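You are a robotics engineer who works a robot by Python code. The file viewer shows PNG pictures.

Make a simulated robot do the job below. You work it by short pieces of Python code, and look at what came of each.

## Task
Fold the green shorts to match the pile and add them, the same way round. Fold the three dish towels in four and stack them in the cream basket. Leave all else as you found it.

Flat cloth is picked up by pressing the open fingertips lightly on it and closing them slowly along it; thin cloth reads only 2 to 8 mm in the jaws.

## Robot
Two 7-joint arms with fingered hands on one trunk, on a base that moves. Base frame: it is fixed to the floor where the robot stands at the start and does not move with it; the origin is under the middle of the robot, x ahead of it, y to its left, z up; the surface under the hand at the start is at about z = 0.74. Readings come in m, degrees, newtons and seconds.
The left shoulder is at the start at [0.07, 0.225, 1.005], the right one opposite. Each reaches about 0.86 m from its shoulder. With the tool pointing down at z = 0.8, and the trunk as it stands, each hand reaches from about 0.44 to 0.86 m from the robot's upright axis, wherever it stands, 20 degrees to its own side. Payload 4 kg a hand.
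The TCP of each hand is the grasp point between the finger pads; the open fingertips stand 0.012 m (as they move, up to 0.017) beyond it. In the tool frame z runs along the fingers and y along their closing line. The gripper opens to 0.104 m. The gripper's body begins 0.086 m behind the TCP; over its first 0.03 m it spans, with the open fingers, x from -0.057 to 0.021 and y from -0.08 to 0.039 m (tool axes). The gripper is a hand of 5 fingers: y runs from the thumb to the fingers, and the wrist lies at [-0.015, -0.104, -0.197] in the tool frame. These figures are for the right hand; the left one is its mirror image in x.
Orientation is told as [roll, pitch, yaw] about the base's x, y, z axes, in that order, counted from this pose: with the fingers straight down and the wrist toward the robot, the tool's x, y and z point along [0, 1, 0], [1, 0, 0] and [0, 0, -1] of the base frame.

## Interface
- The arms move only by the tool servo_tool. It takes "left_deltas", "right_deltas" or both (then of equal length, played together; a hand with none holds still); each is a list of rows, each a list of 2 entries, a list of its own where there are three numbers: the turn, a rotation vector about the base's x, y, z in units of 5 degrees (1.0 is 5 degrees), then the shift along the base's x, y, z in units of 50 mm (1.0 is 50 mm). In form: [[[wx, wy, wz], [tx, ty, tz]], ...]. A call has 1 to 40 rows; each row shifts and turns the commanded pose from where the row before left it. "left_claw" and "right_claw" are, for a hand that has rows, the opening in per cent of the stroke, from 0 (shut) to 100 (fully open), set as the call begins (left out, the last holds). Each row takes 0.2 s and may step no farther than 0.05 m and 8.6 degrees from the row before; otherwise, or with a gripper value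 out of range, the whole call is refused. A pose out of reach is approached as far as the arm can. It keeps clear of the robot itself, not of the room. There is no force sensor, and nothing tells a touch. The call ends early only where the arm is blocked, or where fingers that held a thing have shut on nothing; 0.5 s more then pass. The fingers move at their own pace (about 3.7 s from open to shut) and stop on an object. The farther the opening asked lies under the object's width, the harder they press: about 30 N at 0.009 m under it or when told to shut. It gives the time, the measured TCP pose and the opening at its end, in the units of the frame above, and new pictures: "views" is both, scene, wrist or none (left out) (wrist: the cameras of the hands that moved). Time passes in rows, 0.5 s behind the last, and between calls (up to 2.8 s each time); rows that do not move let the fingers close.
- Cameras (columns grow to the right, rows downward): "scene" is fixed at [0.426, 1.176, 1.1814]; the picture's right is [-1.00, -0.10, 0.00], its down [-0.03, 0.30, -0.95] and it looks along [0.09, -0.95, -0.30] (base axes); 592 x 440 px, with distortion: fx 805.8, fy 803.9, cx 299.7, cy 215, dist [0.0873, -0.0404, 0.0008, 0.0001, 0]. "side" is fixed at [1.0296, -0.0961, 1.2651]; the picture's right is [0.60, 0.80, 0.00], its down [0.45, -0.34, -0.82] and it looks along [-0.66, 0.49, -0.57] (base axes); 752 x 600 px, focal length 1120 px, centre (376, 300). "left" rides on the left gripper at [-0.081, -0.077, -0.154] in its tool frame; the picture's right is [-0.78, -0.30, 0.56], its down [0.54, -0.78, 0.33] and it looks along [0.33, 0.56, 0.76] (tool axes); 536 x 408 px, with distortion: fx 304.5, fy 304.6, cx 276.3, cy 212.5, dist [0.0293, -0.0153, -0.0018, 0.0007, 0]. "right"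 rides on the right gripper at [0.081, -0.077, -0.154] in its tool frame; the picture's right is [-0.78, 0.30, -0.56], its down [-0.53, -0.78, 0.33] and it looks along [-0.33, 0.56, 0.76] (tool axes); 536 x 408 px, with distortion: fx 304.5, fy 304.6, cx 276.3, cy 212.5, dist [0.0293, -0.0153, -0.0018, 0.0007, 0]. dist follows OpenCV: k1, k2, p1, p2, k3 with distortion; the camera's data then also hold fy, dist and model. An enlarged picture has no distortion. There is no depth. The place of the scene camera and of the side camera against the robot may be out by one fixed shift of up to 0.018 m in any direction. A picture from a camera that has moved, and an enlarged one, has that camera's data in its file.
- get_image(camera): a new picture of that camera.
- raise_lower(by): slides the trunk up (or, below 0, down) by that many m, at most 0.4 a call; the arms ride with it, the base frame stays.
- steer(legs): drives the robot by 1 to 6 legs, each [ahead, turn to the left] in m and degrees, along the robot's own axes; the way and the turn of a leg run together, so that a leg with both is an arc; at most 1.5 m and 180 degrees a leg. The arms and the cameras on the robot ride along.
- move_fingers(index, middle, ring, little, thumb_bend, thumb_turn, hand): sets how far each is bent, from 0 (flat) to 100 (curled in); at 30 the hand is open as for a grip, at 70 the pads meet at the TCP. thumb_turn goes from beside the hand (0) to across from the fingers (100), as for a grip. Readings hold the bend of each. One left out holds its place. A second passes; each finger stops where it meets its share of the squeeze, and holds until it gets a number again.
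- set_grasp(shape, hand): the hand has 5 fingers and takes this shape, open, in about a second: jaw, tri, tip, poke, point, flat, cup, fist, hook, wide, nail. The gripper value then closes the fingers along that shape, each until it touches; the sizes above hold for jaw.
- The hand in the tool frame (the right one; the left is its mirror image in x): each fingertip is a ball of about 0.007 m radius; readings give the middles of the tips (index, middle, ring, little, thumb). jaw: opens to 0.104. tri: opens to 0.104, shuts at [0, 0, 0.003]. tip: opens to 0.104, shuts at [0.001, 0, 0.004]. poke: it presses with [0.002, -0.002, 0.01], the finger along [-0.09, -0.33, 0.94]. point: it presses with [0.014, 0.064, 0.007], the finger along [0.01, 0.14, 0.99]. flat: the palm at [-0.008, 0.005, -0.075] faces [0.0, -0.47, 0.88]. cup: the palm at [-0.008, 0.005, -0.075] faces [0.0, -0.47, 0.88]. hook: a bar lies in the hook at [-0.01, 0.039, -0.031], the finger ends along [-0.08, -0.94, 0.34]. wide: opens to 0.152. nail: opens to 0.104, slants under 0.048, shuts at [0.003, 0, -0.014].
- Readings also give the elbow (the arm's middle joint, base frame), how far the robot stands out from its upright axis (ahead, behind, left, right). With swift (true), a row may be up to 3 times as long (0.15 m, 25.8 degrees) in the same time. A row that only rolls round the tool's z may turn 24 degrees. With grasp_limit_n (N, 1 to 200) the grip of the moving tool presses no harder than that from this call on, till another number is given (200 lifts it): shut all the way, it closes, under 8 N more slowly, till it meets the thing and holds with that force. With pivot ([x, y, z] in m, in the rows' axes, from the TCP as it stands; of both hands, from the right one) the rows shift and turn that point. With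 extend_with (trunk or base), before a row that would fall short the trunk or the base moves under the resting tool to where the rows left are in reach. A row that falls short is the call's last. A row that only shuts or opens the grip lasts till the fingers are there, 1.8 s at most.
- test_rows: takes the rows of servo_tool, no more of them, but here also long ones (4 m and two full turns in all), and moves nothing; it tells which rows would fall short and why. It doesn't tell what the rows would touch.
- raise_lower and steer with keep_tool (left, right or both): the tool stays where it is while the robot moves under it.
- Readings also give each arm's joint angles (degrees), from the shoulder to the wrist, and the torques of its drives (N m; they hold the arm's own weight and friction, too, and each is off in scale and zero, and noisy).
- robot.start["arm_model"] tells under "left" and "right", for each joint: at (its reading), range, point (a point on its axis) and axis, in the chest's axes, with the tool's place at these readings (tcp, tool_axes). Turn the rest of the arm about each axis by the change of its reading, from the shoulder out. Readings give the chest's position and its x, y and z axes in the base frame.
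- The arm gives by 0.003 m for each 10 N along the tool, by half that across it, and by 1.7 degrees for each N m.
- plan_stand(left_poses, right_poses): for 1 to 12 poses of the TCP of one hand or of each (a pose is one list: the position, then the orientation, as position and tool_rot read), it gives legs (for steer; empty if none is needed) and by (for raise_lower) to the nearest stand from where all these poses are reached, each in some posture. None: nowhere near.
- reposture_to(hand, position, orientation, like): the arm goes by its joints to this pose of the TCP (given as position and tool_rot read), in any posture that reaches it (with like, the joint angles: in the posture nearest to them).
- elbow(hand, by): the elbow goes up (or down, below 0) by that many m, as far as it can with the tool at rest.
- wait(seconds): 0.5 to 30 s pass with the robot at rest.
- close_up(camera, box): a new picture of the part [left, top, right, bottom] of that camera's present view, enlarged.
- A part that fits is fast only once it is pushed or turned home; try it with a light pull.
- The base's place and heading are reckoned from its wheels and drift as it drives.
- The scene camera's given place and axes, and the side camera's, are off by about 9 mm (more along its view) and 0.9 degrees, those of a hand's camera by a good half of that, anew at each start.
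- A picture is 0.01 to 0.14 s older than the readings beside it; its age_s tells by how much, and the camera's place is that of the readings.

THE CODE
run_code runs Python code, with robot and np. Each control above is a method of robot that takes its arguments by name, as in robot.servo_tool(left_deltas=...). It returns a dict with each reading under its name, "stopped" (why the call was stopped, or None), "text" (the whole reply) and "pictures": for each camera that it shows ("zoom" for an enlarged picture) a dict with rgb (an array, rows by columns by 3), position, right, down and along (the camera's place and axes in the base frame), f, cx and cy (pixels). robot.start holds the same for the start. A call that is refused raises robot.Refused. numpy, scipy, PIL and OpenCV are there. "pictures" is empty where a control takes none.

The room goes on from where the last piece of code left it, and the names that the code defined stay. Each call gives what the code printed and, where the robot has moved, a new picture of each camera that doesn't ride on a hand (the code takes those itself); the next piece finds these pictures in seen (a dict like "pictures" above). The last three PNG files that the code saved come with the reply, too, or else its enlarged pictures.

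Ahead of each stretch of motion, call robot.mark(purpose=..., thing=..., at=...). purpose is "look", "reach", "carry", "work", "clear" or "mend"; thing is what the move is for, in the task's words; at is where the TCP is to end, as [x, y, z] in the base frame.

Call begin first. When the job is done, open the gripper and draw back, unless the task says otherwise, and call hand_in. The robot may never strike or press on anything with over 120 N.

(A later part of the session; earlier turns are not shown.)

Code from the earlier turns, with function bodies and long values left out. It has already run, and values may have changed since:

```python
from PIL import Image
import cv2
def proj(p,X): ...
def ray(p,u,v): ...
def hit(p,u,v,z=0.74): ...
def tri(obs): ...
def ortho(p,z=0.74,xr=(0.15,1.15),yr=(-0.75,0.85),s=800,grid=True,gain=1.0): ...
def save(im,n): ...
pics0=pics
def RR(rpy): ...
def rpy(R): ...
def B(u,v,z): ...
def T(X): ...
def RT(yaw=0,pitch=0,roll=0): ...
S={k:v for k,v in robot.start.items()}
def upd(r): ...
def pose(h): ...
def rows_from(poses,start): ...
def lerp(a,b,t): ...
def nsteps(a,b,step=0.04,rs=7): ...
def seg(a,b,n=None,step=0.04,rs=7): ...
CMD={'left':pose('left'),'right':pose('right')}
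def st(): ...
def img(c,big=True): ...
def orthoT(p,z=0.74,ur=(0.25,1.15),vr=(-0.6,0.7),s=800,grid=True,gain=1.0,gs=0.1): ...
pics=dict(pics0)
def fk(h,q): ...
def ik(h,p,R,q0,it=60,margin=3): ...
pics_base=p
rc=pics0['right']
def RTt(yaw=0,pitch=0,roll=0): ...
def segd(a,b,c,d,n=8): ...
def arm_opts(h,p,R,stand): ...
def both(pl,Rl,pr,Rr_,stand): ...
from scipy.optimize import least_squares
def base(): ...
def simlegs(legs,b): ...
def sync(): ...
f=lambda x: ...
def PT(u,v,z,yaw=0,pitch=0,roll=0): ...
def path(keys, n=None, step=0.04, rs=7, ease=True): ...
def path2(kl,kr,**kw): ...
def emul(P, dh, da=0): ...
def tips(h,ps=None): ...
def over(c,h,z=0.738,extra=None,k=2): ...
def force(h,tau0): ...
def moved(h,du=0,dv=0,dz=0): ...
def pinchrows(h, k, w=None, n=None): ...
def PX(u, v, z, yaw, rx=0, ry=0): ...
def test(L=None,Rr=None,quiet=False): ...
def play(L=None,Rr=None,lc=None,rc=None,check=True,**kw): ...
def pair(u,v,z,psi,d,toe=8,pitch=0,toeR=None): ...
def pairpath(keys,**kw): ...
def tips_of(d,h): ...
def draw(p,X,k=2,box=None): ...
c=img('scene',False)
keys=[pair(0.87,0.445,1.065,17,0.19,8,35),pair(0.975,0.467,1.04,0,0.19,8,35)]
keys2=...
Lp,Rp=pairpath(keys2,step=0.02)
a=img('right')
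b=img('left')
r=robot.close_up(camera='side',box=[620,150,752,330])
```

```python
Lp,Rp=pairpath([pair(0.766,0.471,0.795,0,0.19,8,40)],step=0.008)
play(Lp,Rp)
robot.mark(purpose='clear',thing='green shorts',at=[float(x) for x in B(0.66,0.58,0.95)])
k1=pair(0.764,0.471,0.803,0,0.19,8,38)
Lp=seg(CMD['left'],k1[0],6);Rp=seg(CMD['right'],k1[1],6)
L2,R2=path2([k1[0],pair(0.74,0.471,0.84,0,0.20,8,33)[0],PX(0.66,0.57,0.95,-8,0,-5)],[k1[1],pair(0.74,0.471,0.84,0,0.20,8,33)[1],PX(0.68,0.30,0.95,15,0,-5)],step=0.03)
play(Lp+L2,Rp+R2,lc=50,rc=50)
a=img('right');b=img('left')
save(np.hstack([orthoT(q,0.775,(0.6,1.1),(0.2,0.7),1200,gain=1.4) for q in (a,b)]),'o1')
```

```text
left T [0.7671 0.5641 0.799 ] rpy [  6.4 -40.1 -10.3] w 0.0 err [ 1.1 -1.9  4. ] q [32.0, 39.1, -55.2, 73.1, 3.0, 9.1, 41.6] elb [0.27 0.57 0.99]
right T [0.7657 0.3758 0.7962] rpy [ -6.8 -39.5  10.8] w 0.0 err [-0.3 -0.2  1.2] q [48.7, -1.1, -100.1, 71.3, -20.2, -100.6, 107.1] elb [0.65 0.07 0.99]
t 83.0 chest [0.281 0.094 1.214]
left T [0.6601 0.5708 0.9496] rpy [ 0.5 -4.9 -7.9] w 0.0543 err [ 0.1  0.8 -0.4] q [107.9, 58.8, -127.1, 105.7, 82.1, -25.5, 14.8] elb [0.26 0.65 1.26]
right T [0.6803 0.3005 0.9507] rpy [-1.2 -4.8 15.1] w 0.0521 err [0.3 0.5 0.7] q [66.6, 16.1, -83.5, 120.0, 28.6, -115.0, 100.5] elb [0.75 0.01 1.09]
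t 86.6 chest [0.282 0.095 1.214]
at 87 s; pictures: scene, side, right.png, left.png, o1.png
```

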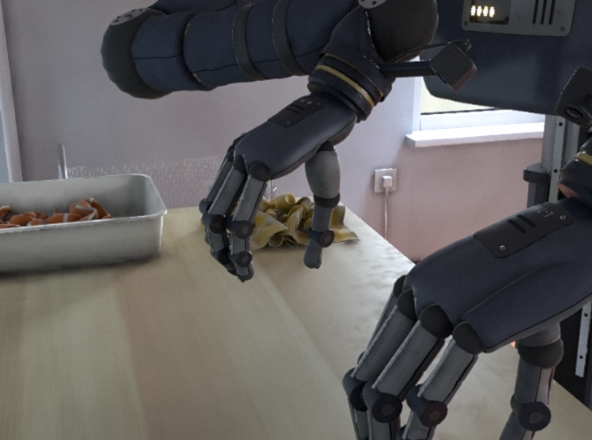

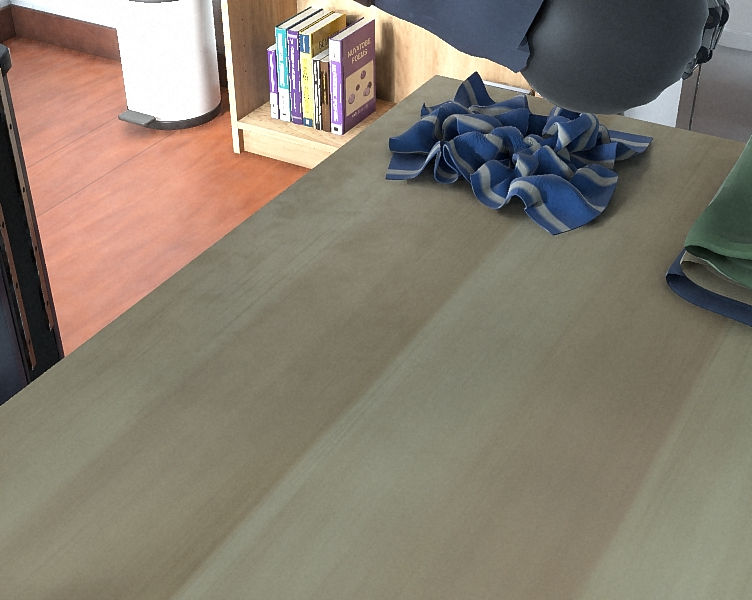

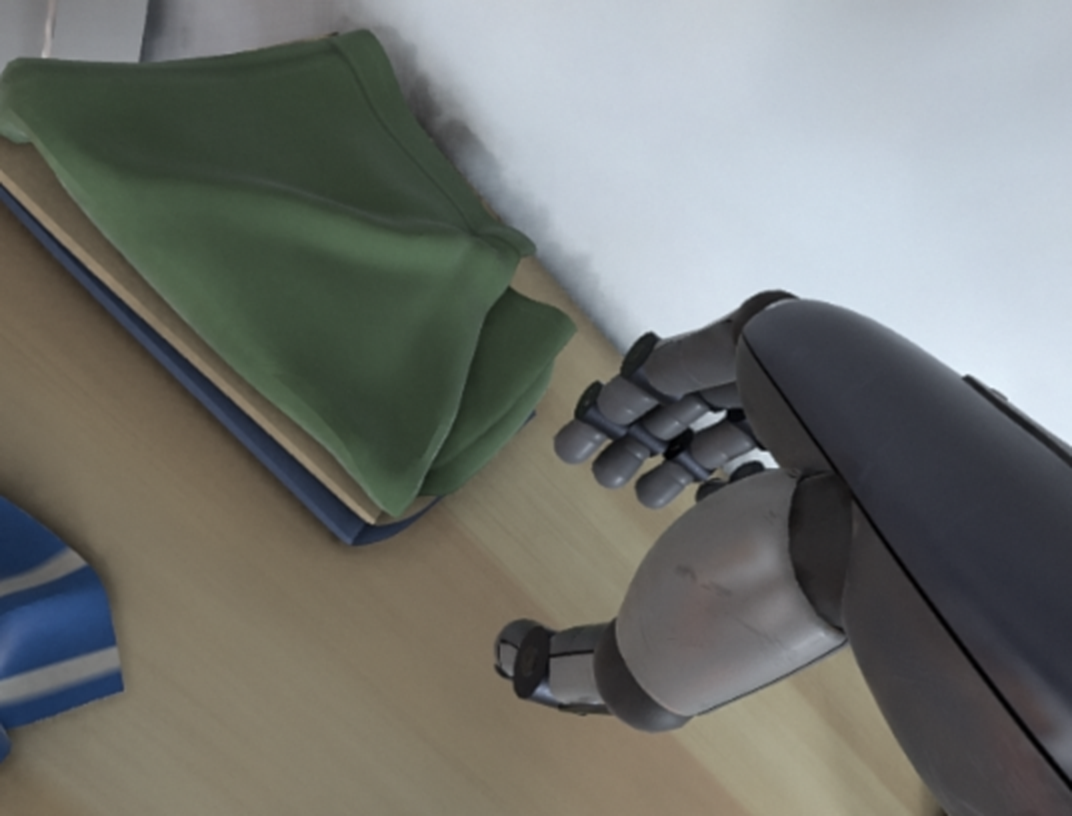

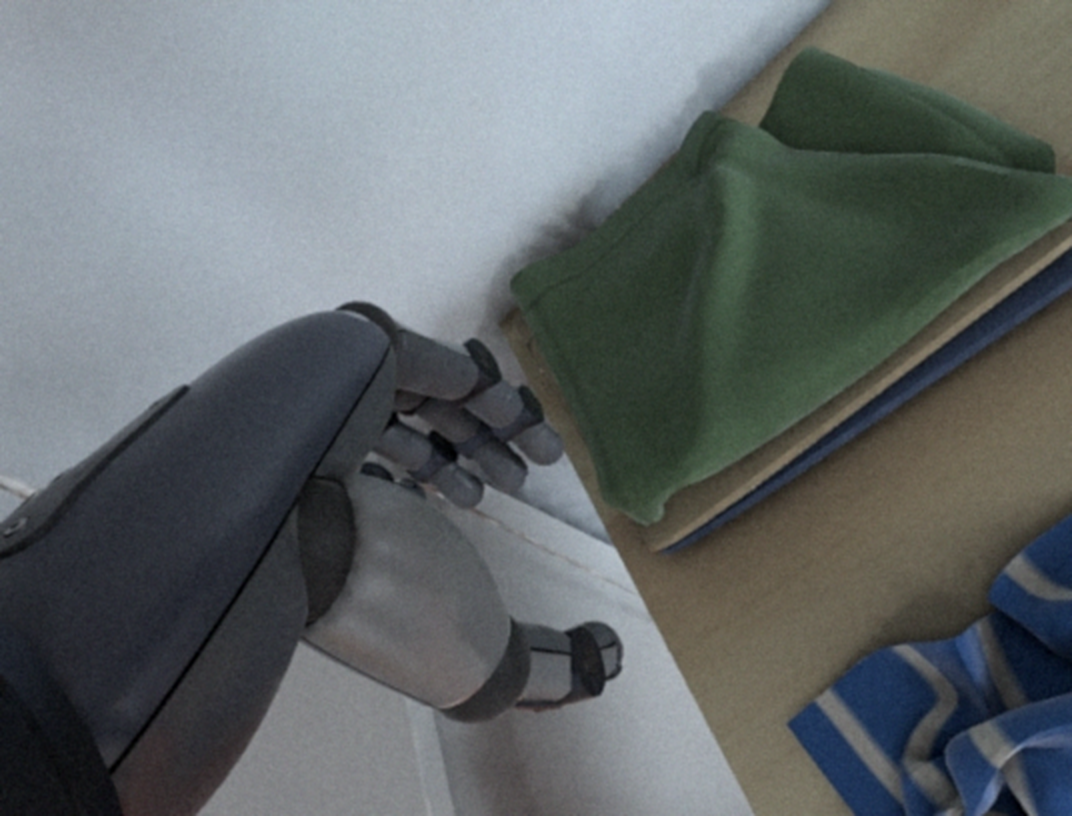

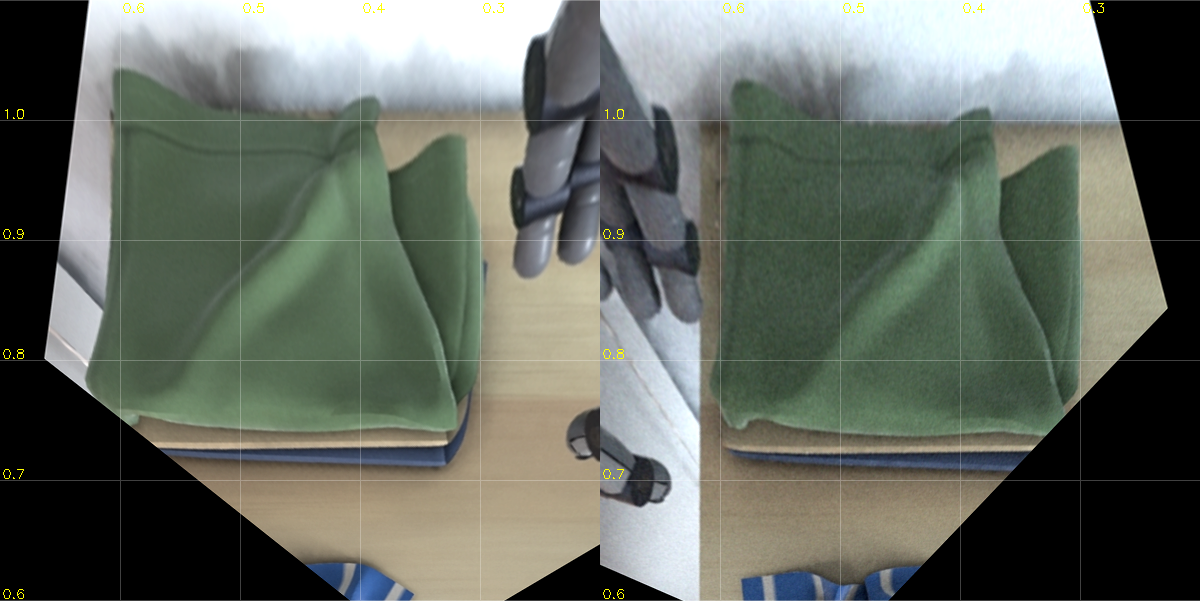

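```python
for nm,o in [('apex',[(a,236,118.5),(b,358,83)]),('band L top',[(a,184,15),(b,257,139)]),('band R top',[(a,267,125),(b,354,56)]),('seam L',[(a,168,19),(b,262,155)]),('hem corner',[(a,287,161),(b,403,24)]),('seam mid',[(a,205,76),(b,310,118)])]:
    X,e=tri(o);print(nm,T(X).round(4),e)
r=robot.close_up(camera='side',box=[640,130,752,330]); save(r['pictures']['zoom']['rgb'],'z2')
r=robot.close_up(camera='right',box=[0,0,310,290]); save(np.clip(cv2.resize(r['pictures']['zoom']['rgb'],None,fx=2,fy=2)*1.5,0,255).astype(np.uint8),'z1')
```

```text
apex [0.9105 0.415  0.8126] [0.0046, 0.0046]
band L top [0.982  0.5739 0.8115] [0.0035, 0.0035]
band R top [0.9827 0.3831 0.7941] [0.0028, 0.0028]
seam L [0.9674 0.5853 0.7943] [0.0052, 0.0052]
hem corner [0.9416 0.3222 0.8066] [0.0037, 0.0037]
seam mid [0.9406 0.4901 0.7998] [0.003, 0.003]
at 87 s; pictures: z2.png, z1.png
```

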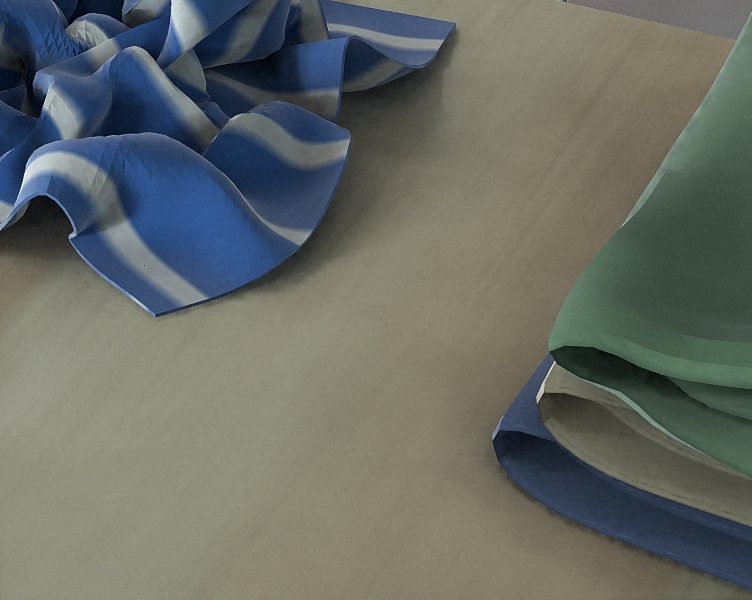

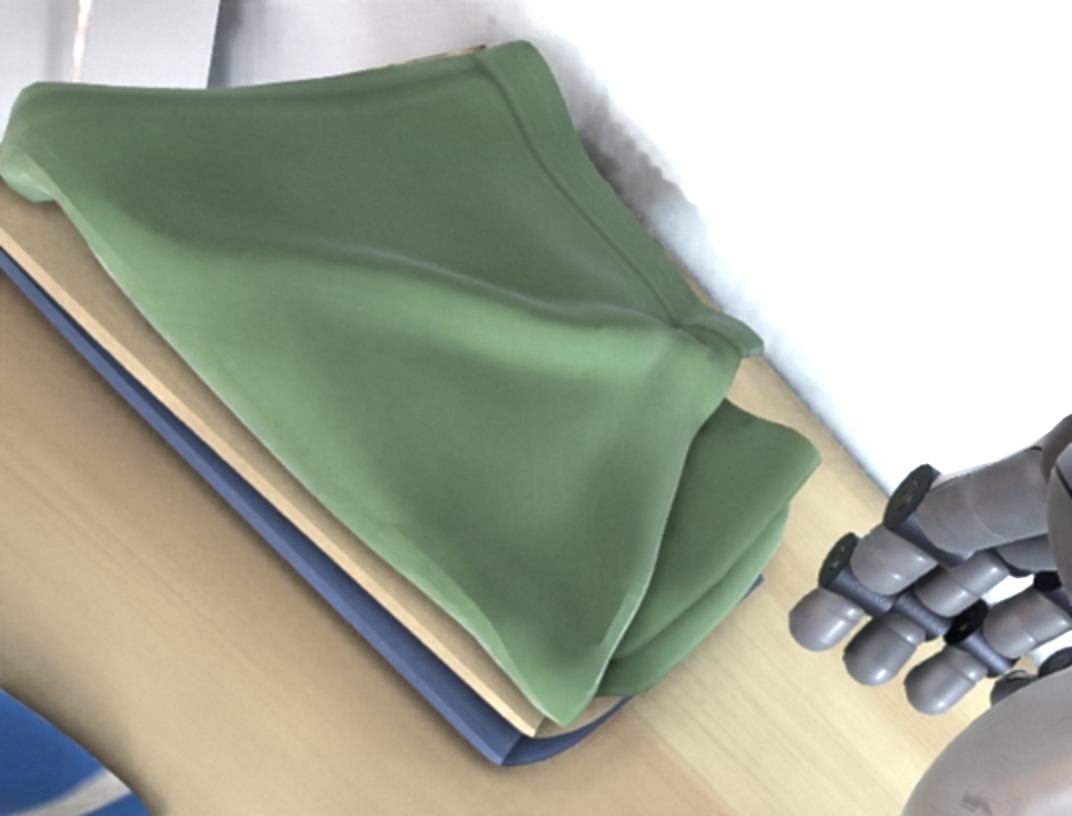

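```python
X,e=tri([(pics0['scene'],243,134),(pics_base,90,24)]);print('handle',T(X).round(3),e)
save(np.hstack([orthoT(rc,0.77,(0.68,1.08),(-0.56,-0.22),1800,gain=1.5),orthoT(rc,0.75,(0.33,0.73),(-0.56,-0.22),1800,gain=1.2)]),'o1')
b0=base();print(b0)
print(simlegs([[-0.19,0],[0,-68],[0.2,0]],b0))
```

```text
handle [ 0.572 -0.275  0.916] [0.006, 0.006]
(np.float64(0.28396780556856976), np.float64(0.09290196661304292), 28.6)
[  0.27169775  -0.12499559 -39.4       ]
at 87 s; pictures: o1.png
```

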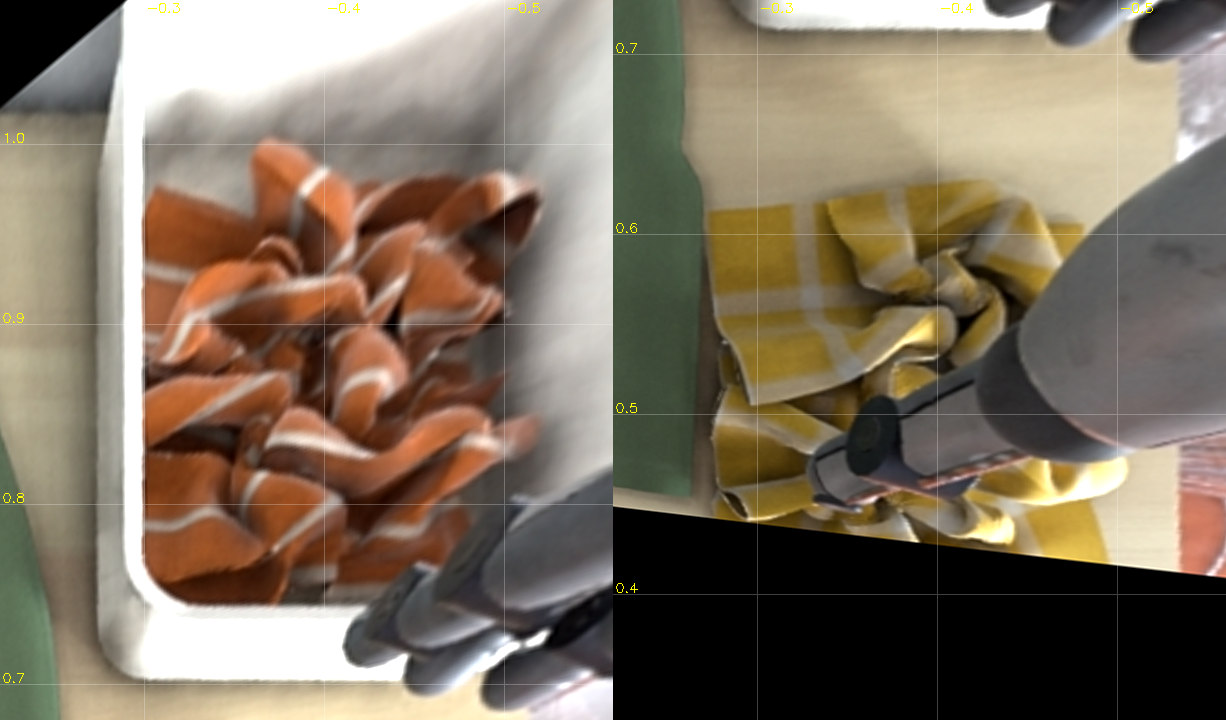

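```python
def legs_to(goal,back=0.17,t1=-20):
    b0=base()
    f=lambda x:simlegs([[-back,t1],[0,x[0]],[x[1],goal[2]-b0[2]-t1-x[0]]],b0)[:2]-goal[:2]
    x=least_squares(f,[goal[2]-b0[2]-t1,0.25]).x
    return [[-back,t1],[0,float(x[0])],[float(x[1]),float(goal[2]-b0[2]-t1-x[0])]]
legs=legs_to([0.275,-0.13,-35],0.17,-25);print(legs,simlegs(legs,base()))
robot.mark(purpose='reach',thing='orange dish towel',at=[float(x) for x in B(0.95,-0.33,0.77)])
r=upd(robot.steer(legs=legs));print(r['stopped']);sync();st();print(base())
a=img('right');b=img('left')
save(np.hstack([orthoT(q,0.765,(0.33,1.08),(-0.58,-0.2),1300,gain=1.3) for q in (a,b)]),'o1')
```

```text
[[-0.17, -25], [0, -66.61362991669253], [0.23569310678445934, 28.01362991669253]] [  0.275  -0.13  -35.   ]
None
left T [ 0.8679 -0.2579  0.9505] rpy [  0.6  -5.  -71.6] w 0.0543 err [0. 0. 0.] q [107.6, 58.9, -126.8, 105.7, 81.9, -25.6, 14.9] elb [0.76 0.14 1.26]
right T [ 0.634  -0.3945  0.9503] rpy [ -1.2  -4.8 -48.6] w 0.0521 err [0. 0. 0.] q [66.4, 16.0, -83.4, 120.0, 28.4, -115.1, 100.4] elb [ 0.4  -0.58  1.09]
t 93.2 chest [ 0.274 -0.128  1.214]
(np.float64(0.2748261112714233), np.float64(-0.12985610714720827), -35.2)
at 93 s; pictures: scene, side, right.png, left.png, o1.png
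```

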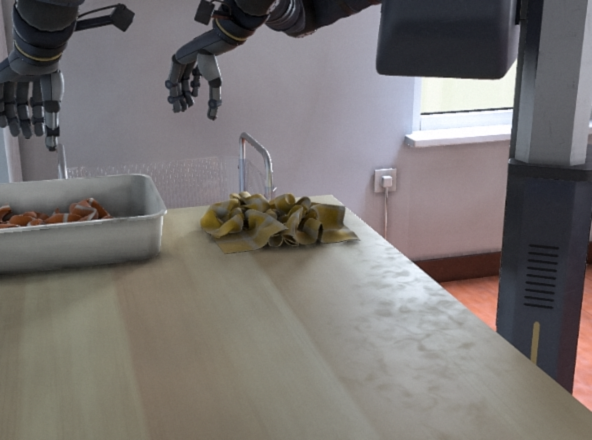

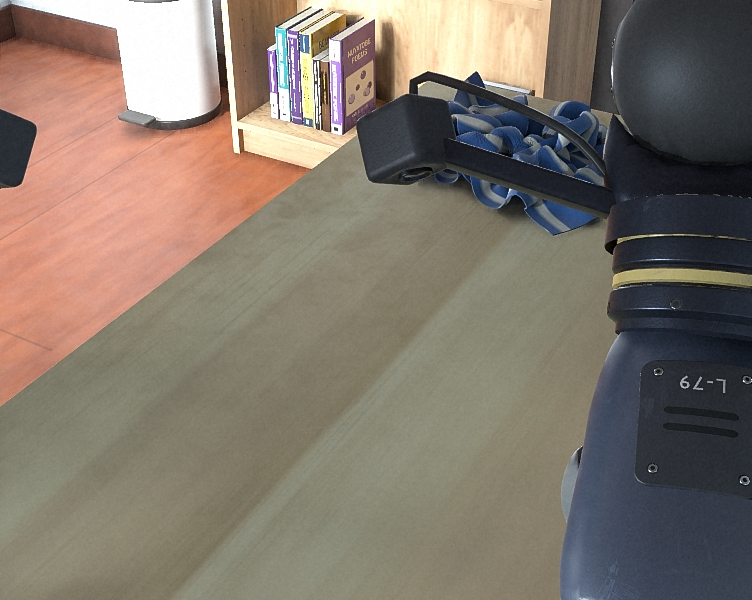

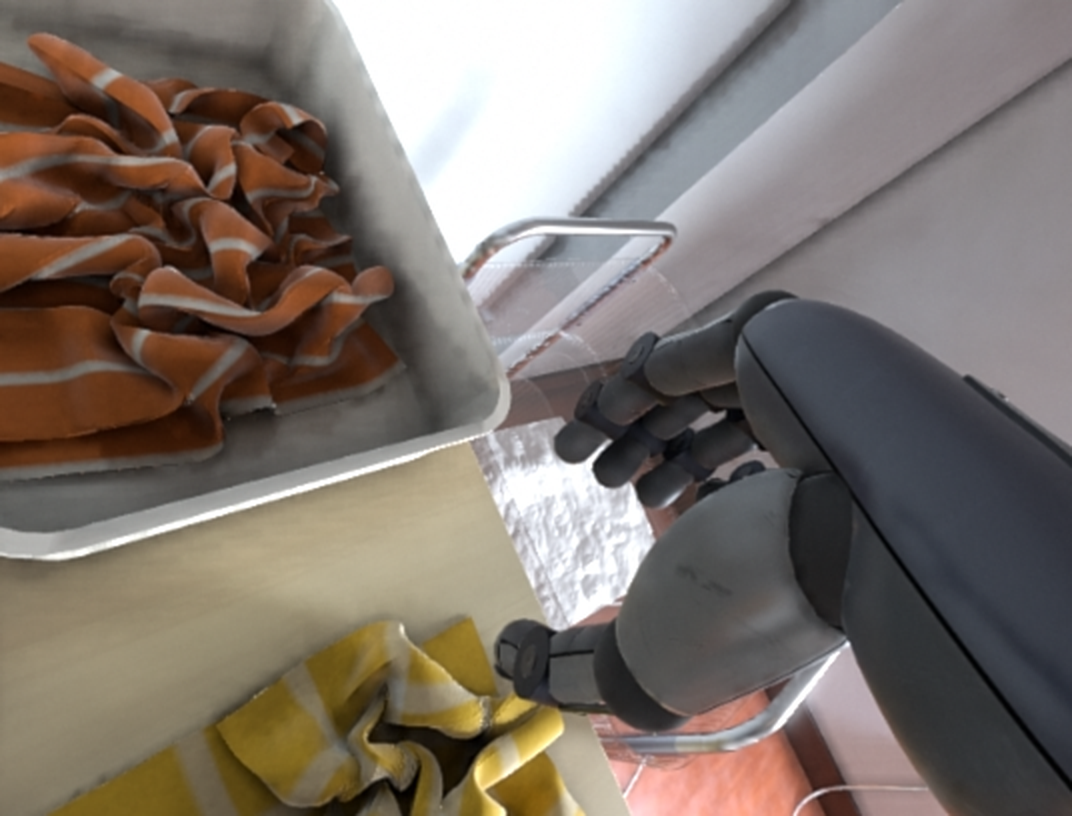

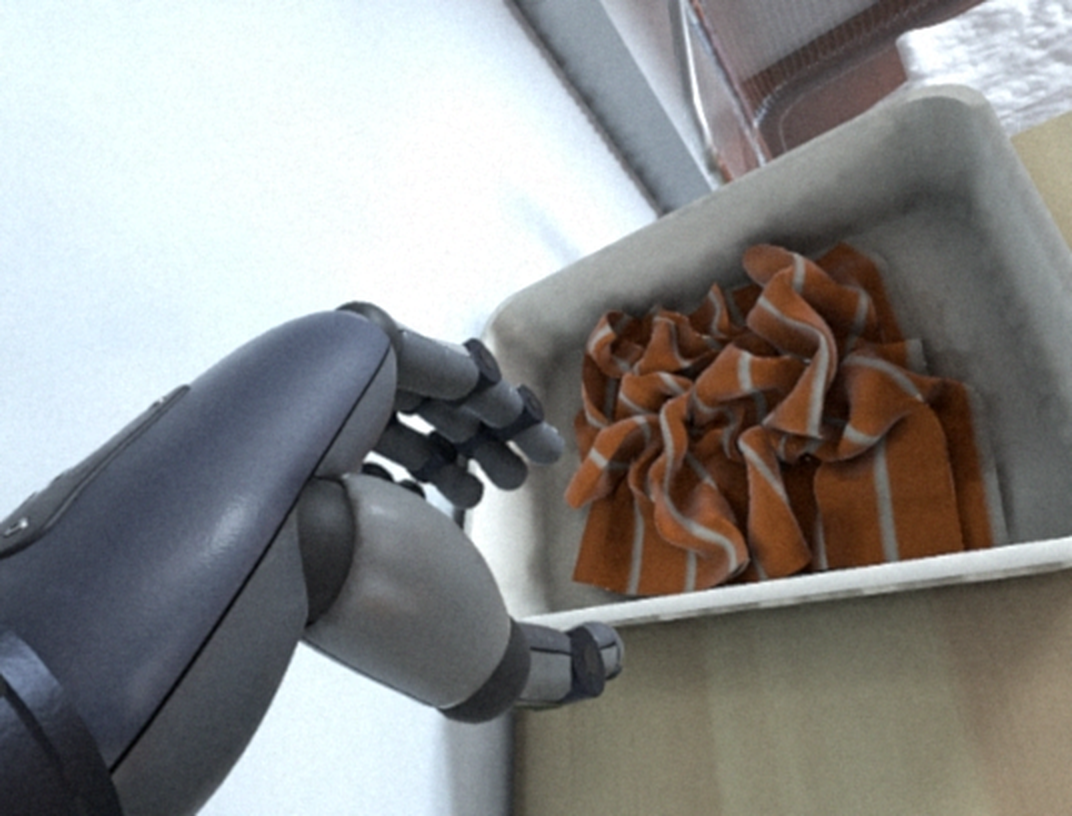

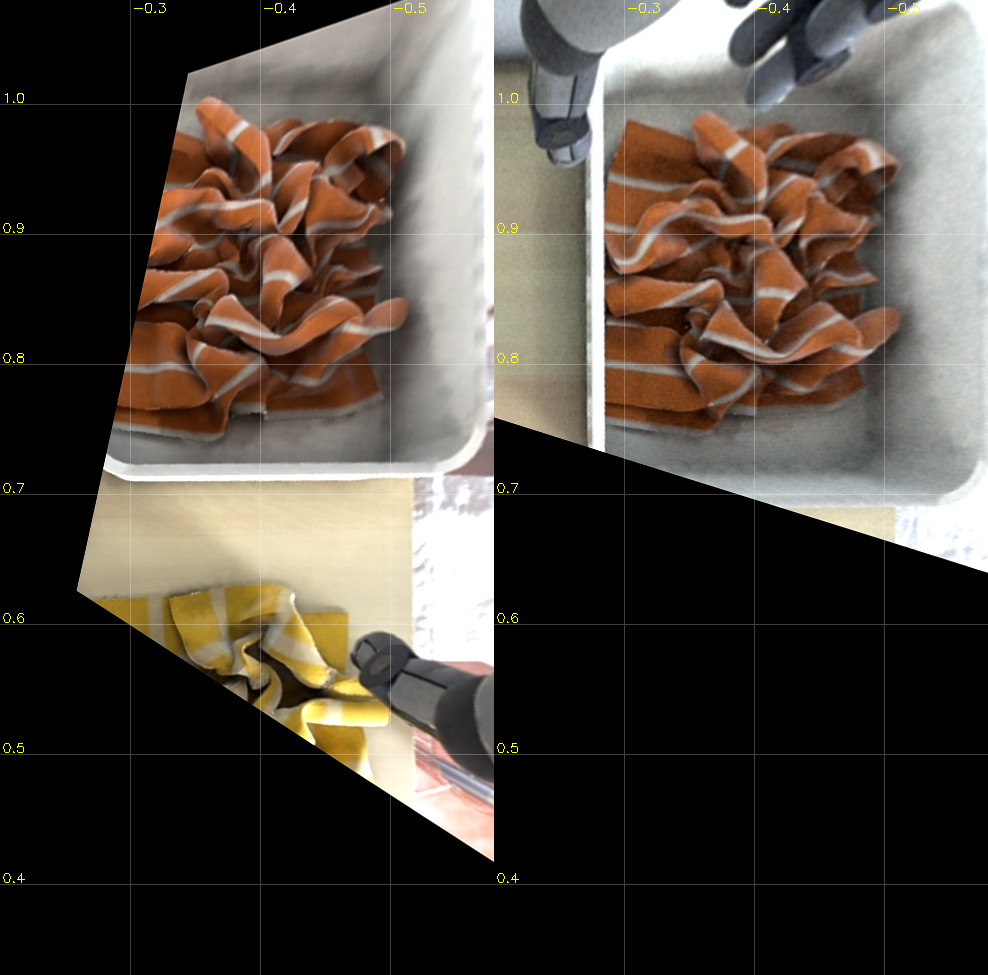

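```python
def zoom(c,box,name,k=2,gain=1.0,gamma=1.0):
    p=robot.close_up(camera=c,box=box)['pictures']['zoom']
    im=cv2.resize(p['rgb'],None,fx=k,fy=k,interpolation=cv2.INTER_CUBIC) if k!=1 else p['rgb']
    save(np.clip(255*((im/255.)*gain)**gamma,0,255).astype(np.uint8),name);q=dict(p)
    q['f']=p['f']*k;q['fy']=p.get('fy',p['f'])*k;q['cx']=p['cx']*k+(k-1)/2;q['cy']=p['cy']*k+(k-1)/2;return q
za=zoom('right',[0,10,270,280],'z1',gamma=0.7);zb=zoom('left',[260,40,536,320],'z2',gamma=0.7)
```

```text
at 93 s; pictures: z1.png, z2.png
```

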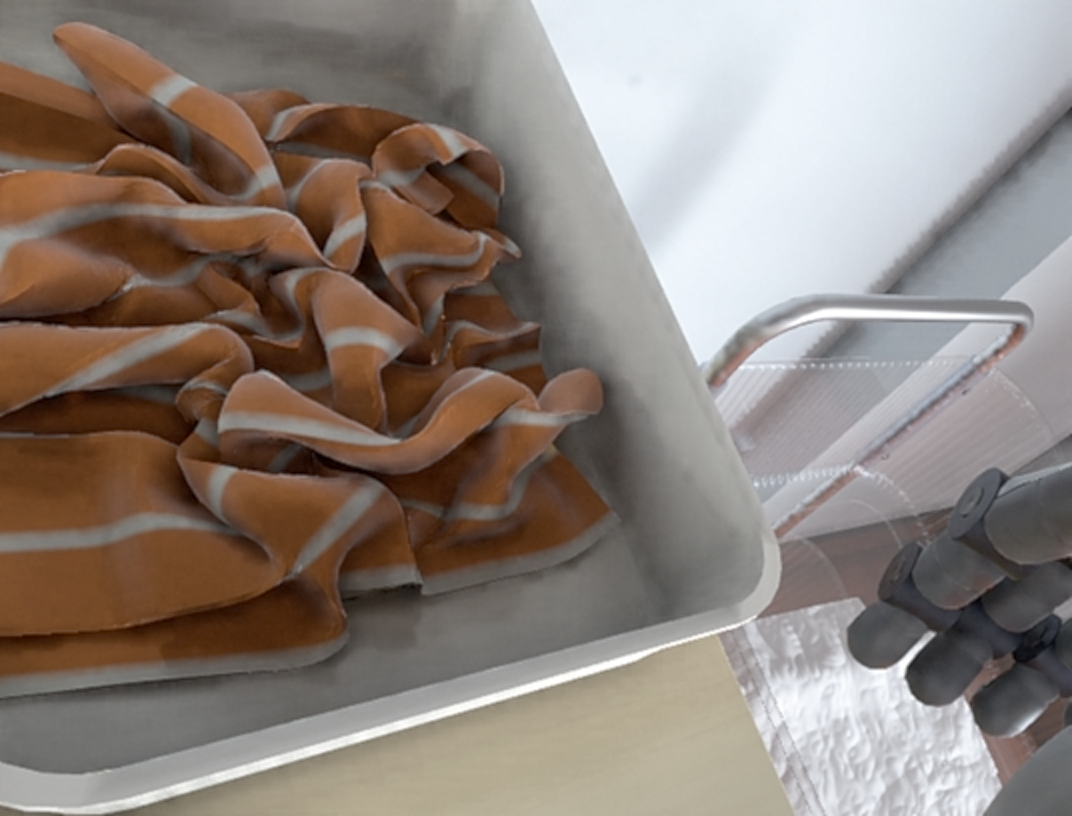

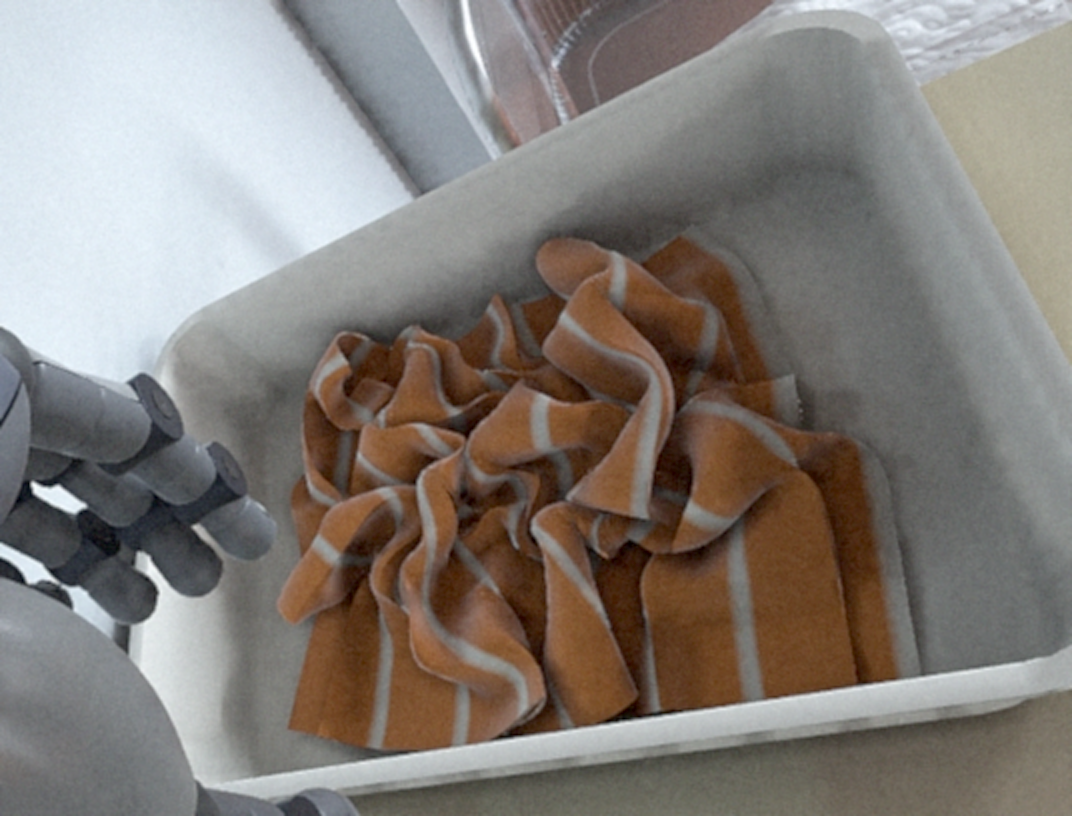

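```python
def fix(p,c):
    q=dict(p);k=p['f']/304.5
    if c=='right':
        q['position']=p['position']-0.0036*p['right']+0.0015*p['down'];q['cx']=p['cx']+3.0*k;q['cy']=p['cy']-1.2*k
    if c=='left':
        q['position']=p['position']+0.0007*p['down'];q['cy']=p['cy']-1.0*k
    return q
LOG=[]
def img(c,big=True):
    raw=robot.get_image(camera=c)['pictures'][c];p=fix(raw,c);pics[c]=p;LOG.append((c,raw,dict(S)))
    if big: Image.fromarray(p['rgb']).resize((p['rgb'].shape[1]*2,p['rgb'].shape[0]*2),Image.LANCZOS).save(c+'.png')
    return p
_zoom=zoom
def zoom(c,*a_,**k): return fix(_zoom(c,*a_,**k),c)
za=fix(za,'right');zb=fix(zb,'left');a=img('right',False);b=img('left',False)
for nm,o in [('NR corner',[(za,621,521),(zb,694,226)]),('pleat',[(za,421,583),(zb,794,377)]),('loop R',[(za,598,385),(zb,540,255)]),('loop far',[(za,57,32),(zb,281,612)]),('rimFR',[(za,762,600),(zb,862,22)]),('stripe',[(za,290,577),(zb,795,465)]),('tip',[(za,539,326),(zb,497,294)]),('yel',[(a,236,308),(a,236,308.5)])][:-1]:
    X,e=tri(o);print(nm,T(X).round(4),e)
save(np.hstack([orthoT(q,0.82,(0.65,1.08),(-0.58,-0.22),1500) for q in (a,b)]),'o1')
save(np.hstack([orthoT(q,0.747,(0.65,1.08),(-0.58,-0.22),1500,gain=1.4) for q in (a,b)]),'o2')
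```

```text
NR corner [ 0.7777 -0.4947  0.7513] [0.0006, 0.0006]
pleat [ 0.7605 -0.3964  0.7658] [0.0007, 0.0007]
loop R [ 0.8424 -0.5064  0.7603] [0.001, 0.001]
loop far [ 0.9727 -0.3429  0.7875] [0.0036, 0.0036]
rimFR [ 0.7078 -0.4933  0.82  ] [0.0003, 0.0003]
stripe [ 0.7678 -0.3553  0.7757] [0.0021, 0.0021]
tip [ 0.859  -0.4752  0.7817] [0.0009, 0.0009]
at 93 s; pictures: o1.png, o2.png
```

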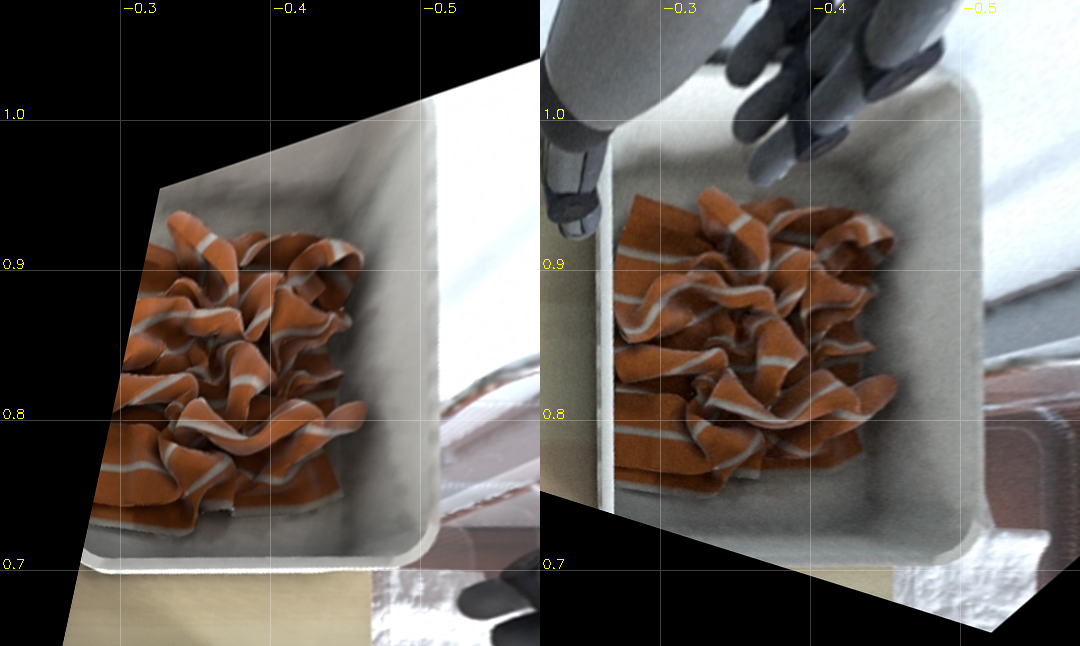

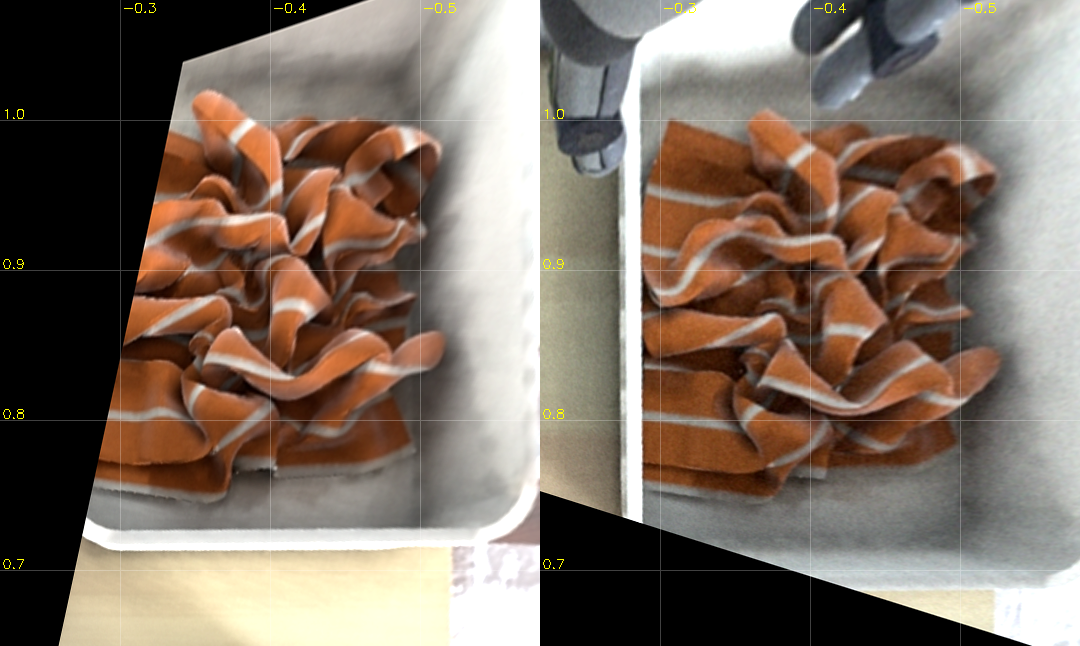

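```python
Rk=[CMD['right'],PX(0.74,-0.445,0.90,-10,-4),PX(0.776,-0.448,0.85,6,-7),PX(0.776,-0.45,0.80,6,-7)]
Lk=[CMD['left'],PX(0.80,-0.21,0.94,-45),PX(0.75,-0.2,0.92,-20)]
Lp,Rp=path2(Lk,Rk,step=0.03)
robot.mark(purpose='reach',thing='orange dish towel',at=[float(x) for x in B(0.776,-0.45,0.755)])
play(Lp,Rp,lc=32,rc=32)
a=img('right');b=img('left');over('right','right',0.748)
save(np.hstack([orthoT(q,0.749,(0.68,0.92),(-0.56,-0.22),2000,gain=1.4) for q in (a,b)]),'o2')
```

```text
left T [ 0.7514 -0.2001  0.9199] rpy [ -0.1  -0.  -20.3] w 0.0332 err [ 1.4 -0.1 -0.1] q [93.0, 56.9, -116.3, 136.5, 36.0, -79.9, 105.8] elb [0.77 0.12 1.22]
right T [ 0.7772 -0.4499  0.8008] rpy [-6.9  0.8  6. ] w 0.0329 err [1.2 0.1 0.8] q [66.0, 15.6, -92.6, 76.2, 43.5, -46.6, 33.2] elb [ 0.4  -0.58  1.08]
t 96.6 chest [ 0.275 -0.128  1.214]
at 97 s; pictures: scene, side, left.png, right_o.png, o2.png
```

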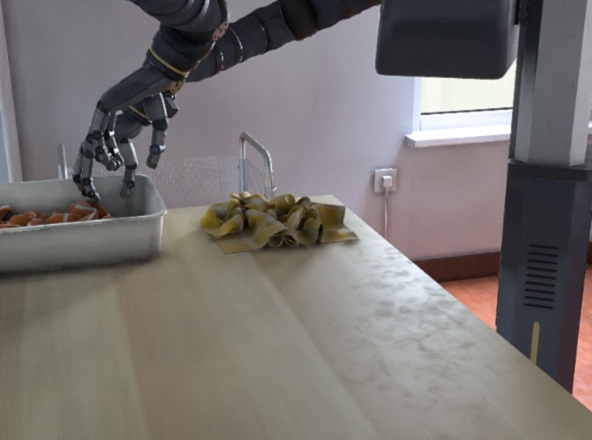

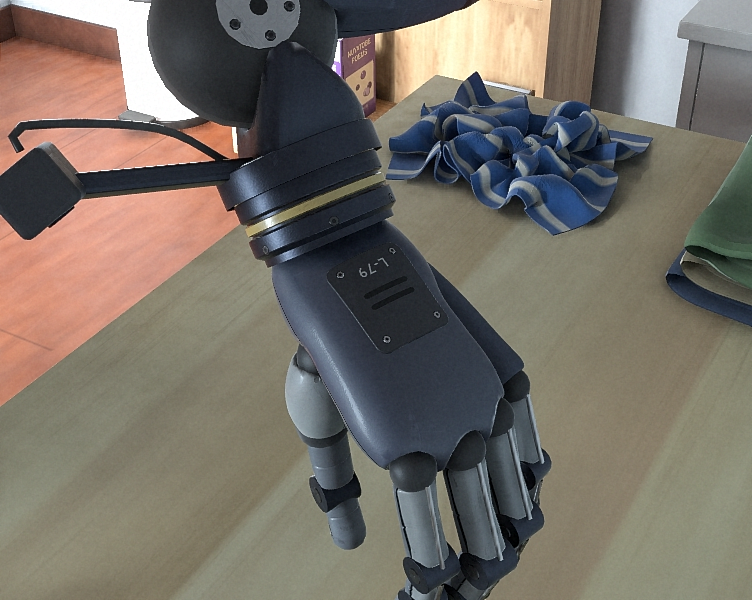

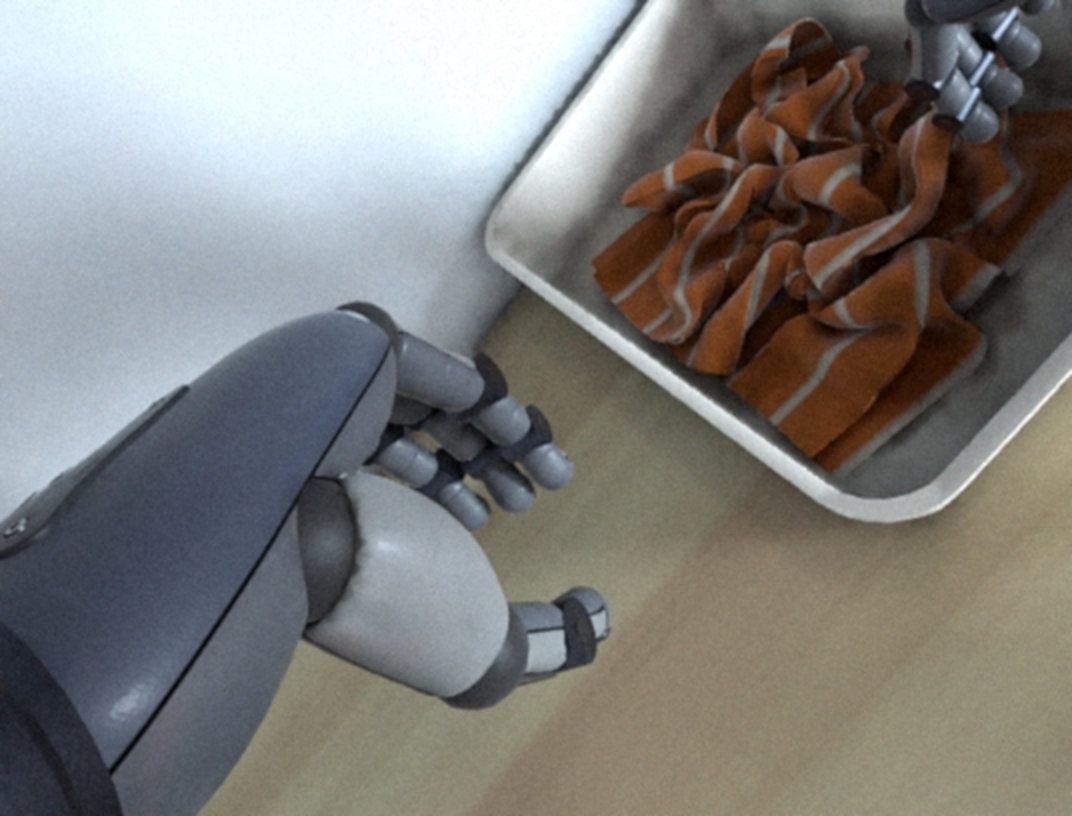

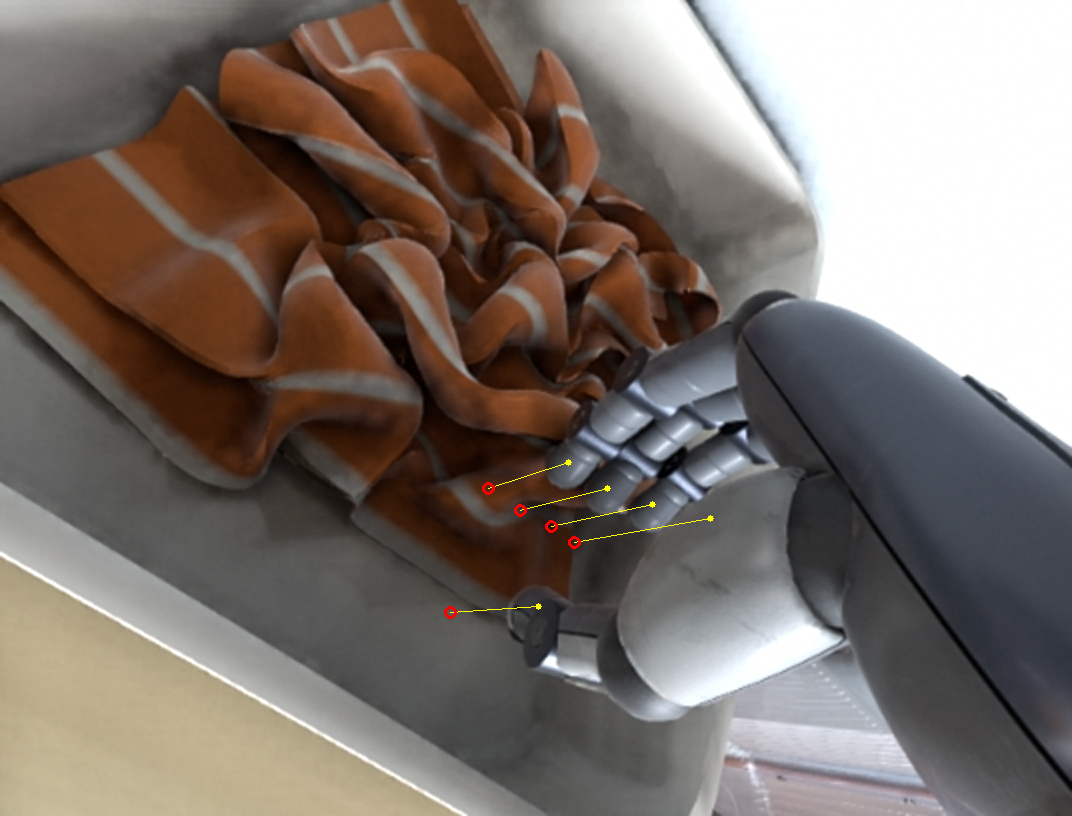

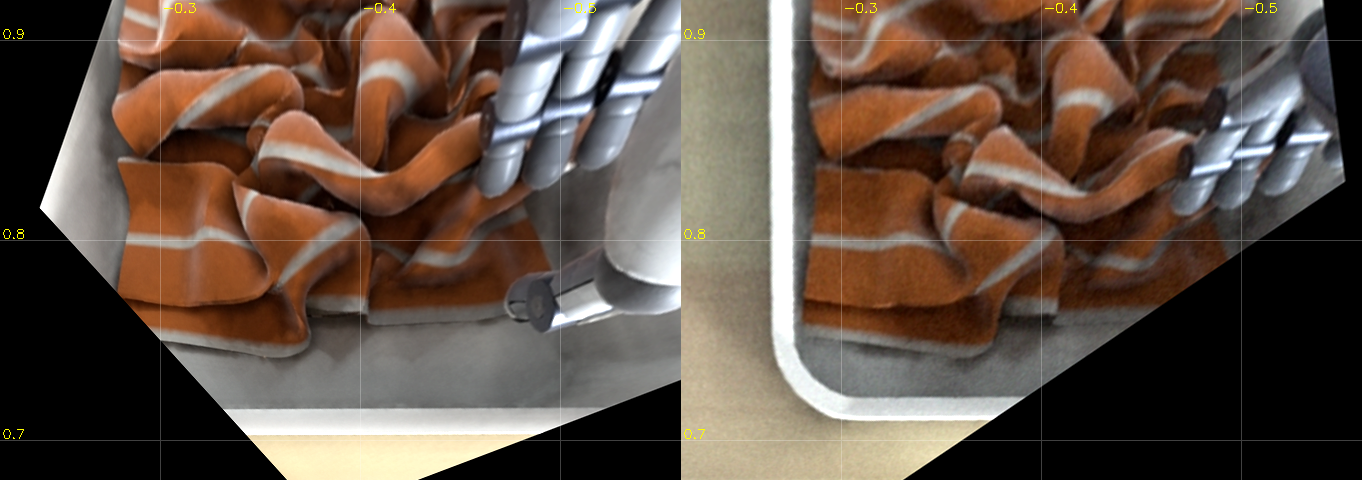

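```python
def errz(h): return pose(h)[0][2]-CMD[h][0][2]
def press(hs,want=0.0028,maxn=4):
    for i in range(maxn):
        d={h:(-0.003 if errz(h)<0.0012 else -(want-errz(h))) for h in hs if errz(h)<want-0.0008}
        if not d:break
        play([moved('left',dz=d['left'])] if 'left' in d else None,[moved('right',dz=d['right'])] if 'right' in d else None,check=False)
play(Rr=path([CMD['right'],PX(0.773,-0.453,0.775,6,-7),PX(0.773,-0.453,0.7555,6,-7)],step=0.009))
press(['right'])
a=img('right');print(S['right_bend'])
```

```text
left T [ 0.7503 -0.1997  0.9201] rpy [ -0.1  -0.  -20.3] w 0.0332 err [0.3 0.3 0.1] q [93.0, 57.0, -116.3, 136.6, 36.0, -80.1, 105.8] elb [0.77 0.12 1.22]
right T [ 0.7743 -0.4534  0.7585] rpy [-6.9  0.6  6. ] w 0.0329 err [ 1.3 -0.4  3. ] q [62.6, 14.2, -94.4, 70.8, 40.9, -41.4, 33.3] elb [ 0.4  -0.57  1.06]
t 98.4 chest [ 0.274 -0.128  1.214]
[58.0, 57.0, 57.0, 57.0, 56.0, 100.0]
at 98 s; pictures: scene, side, right.png
```

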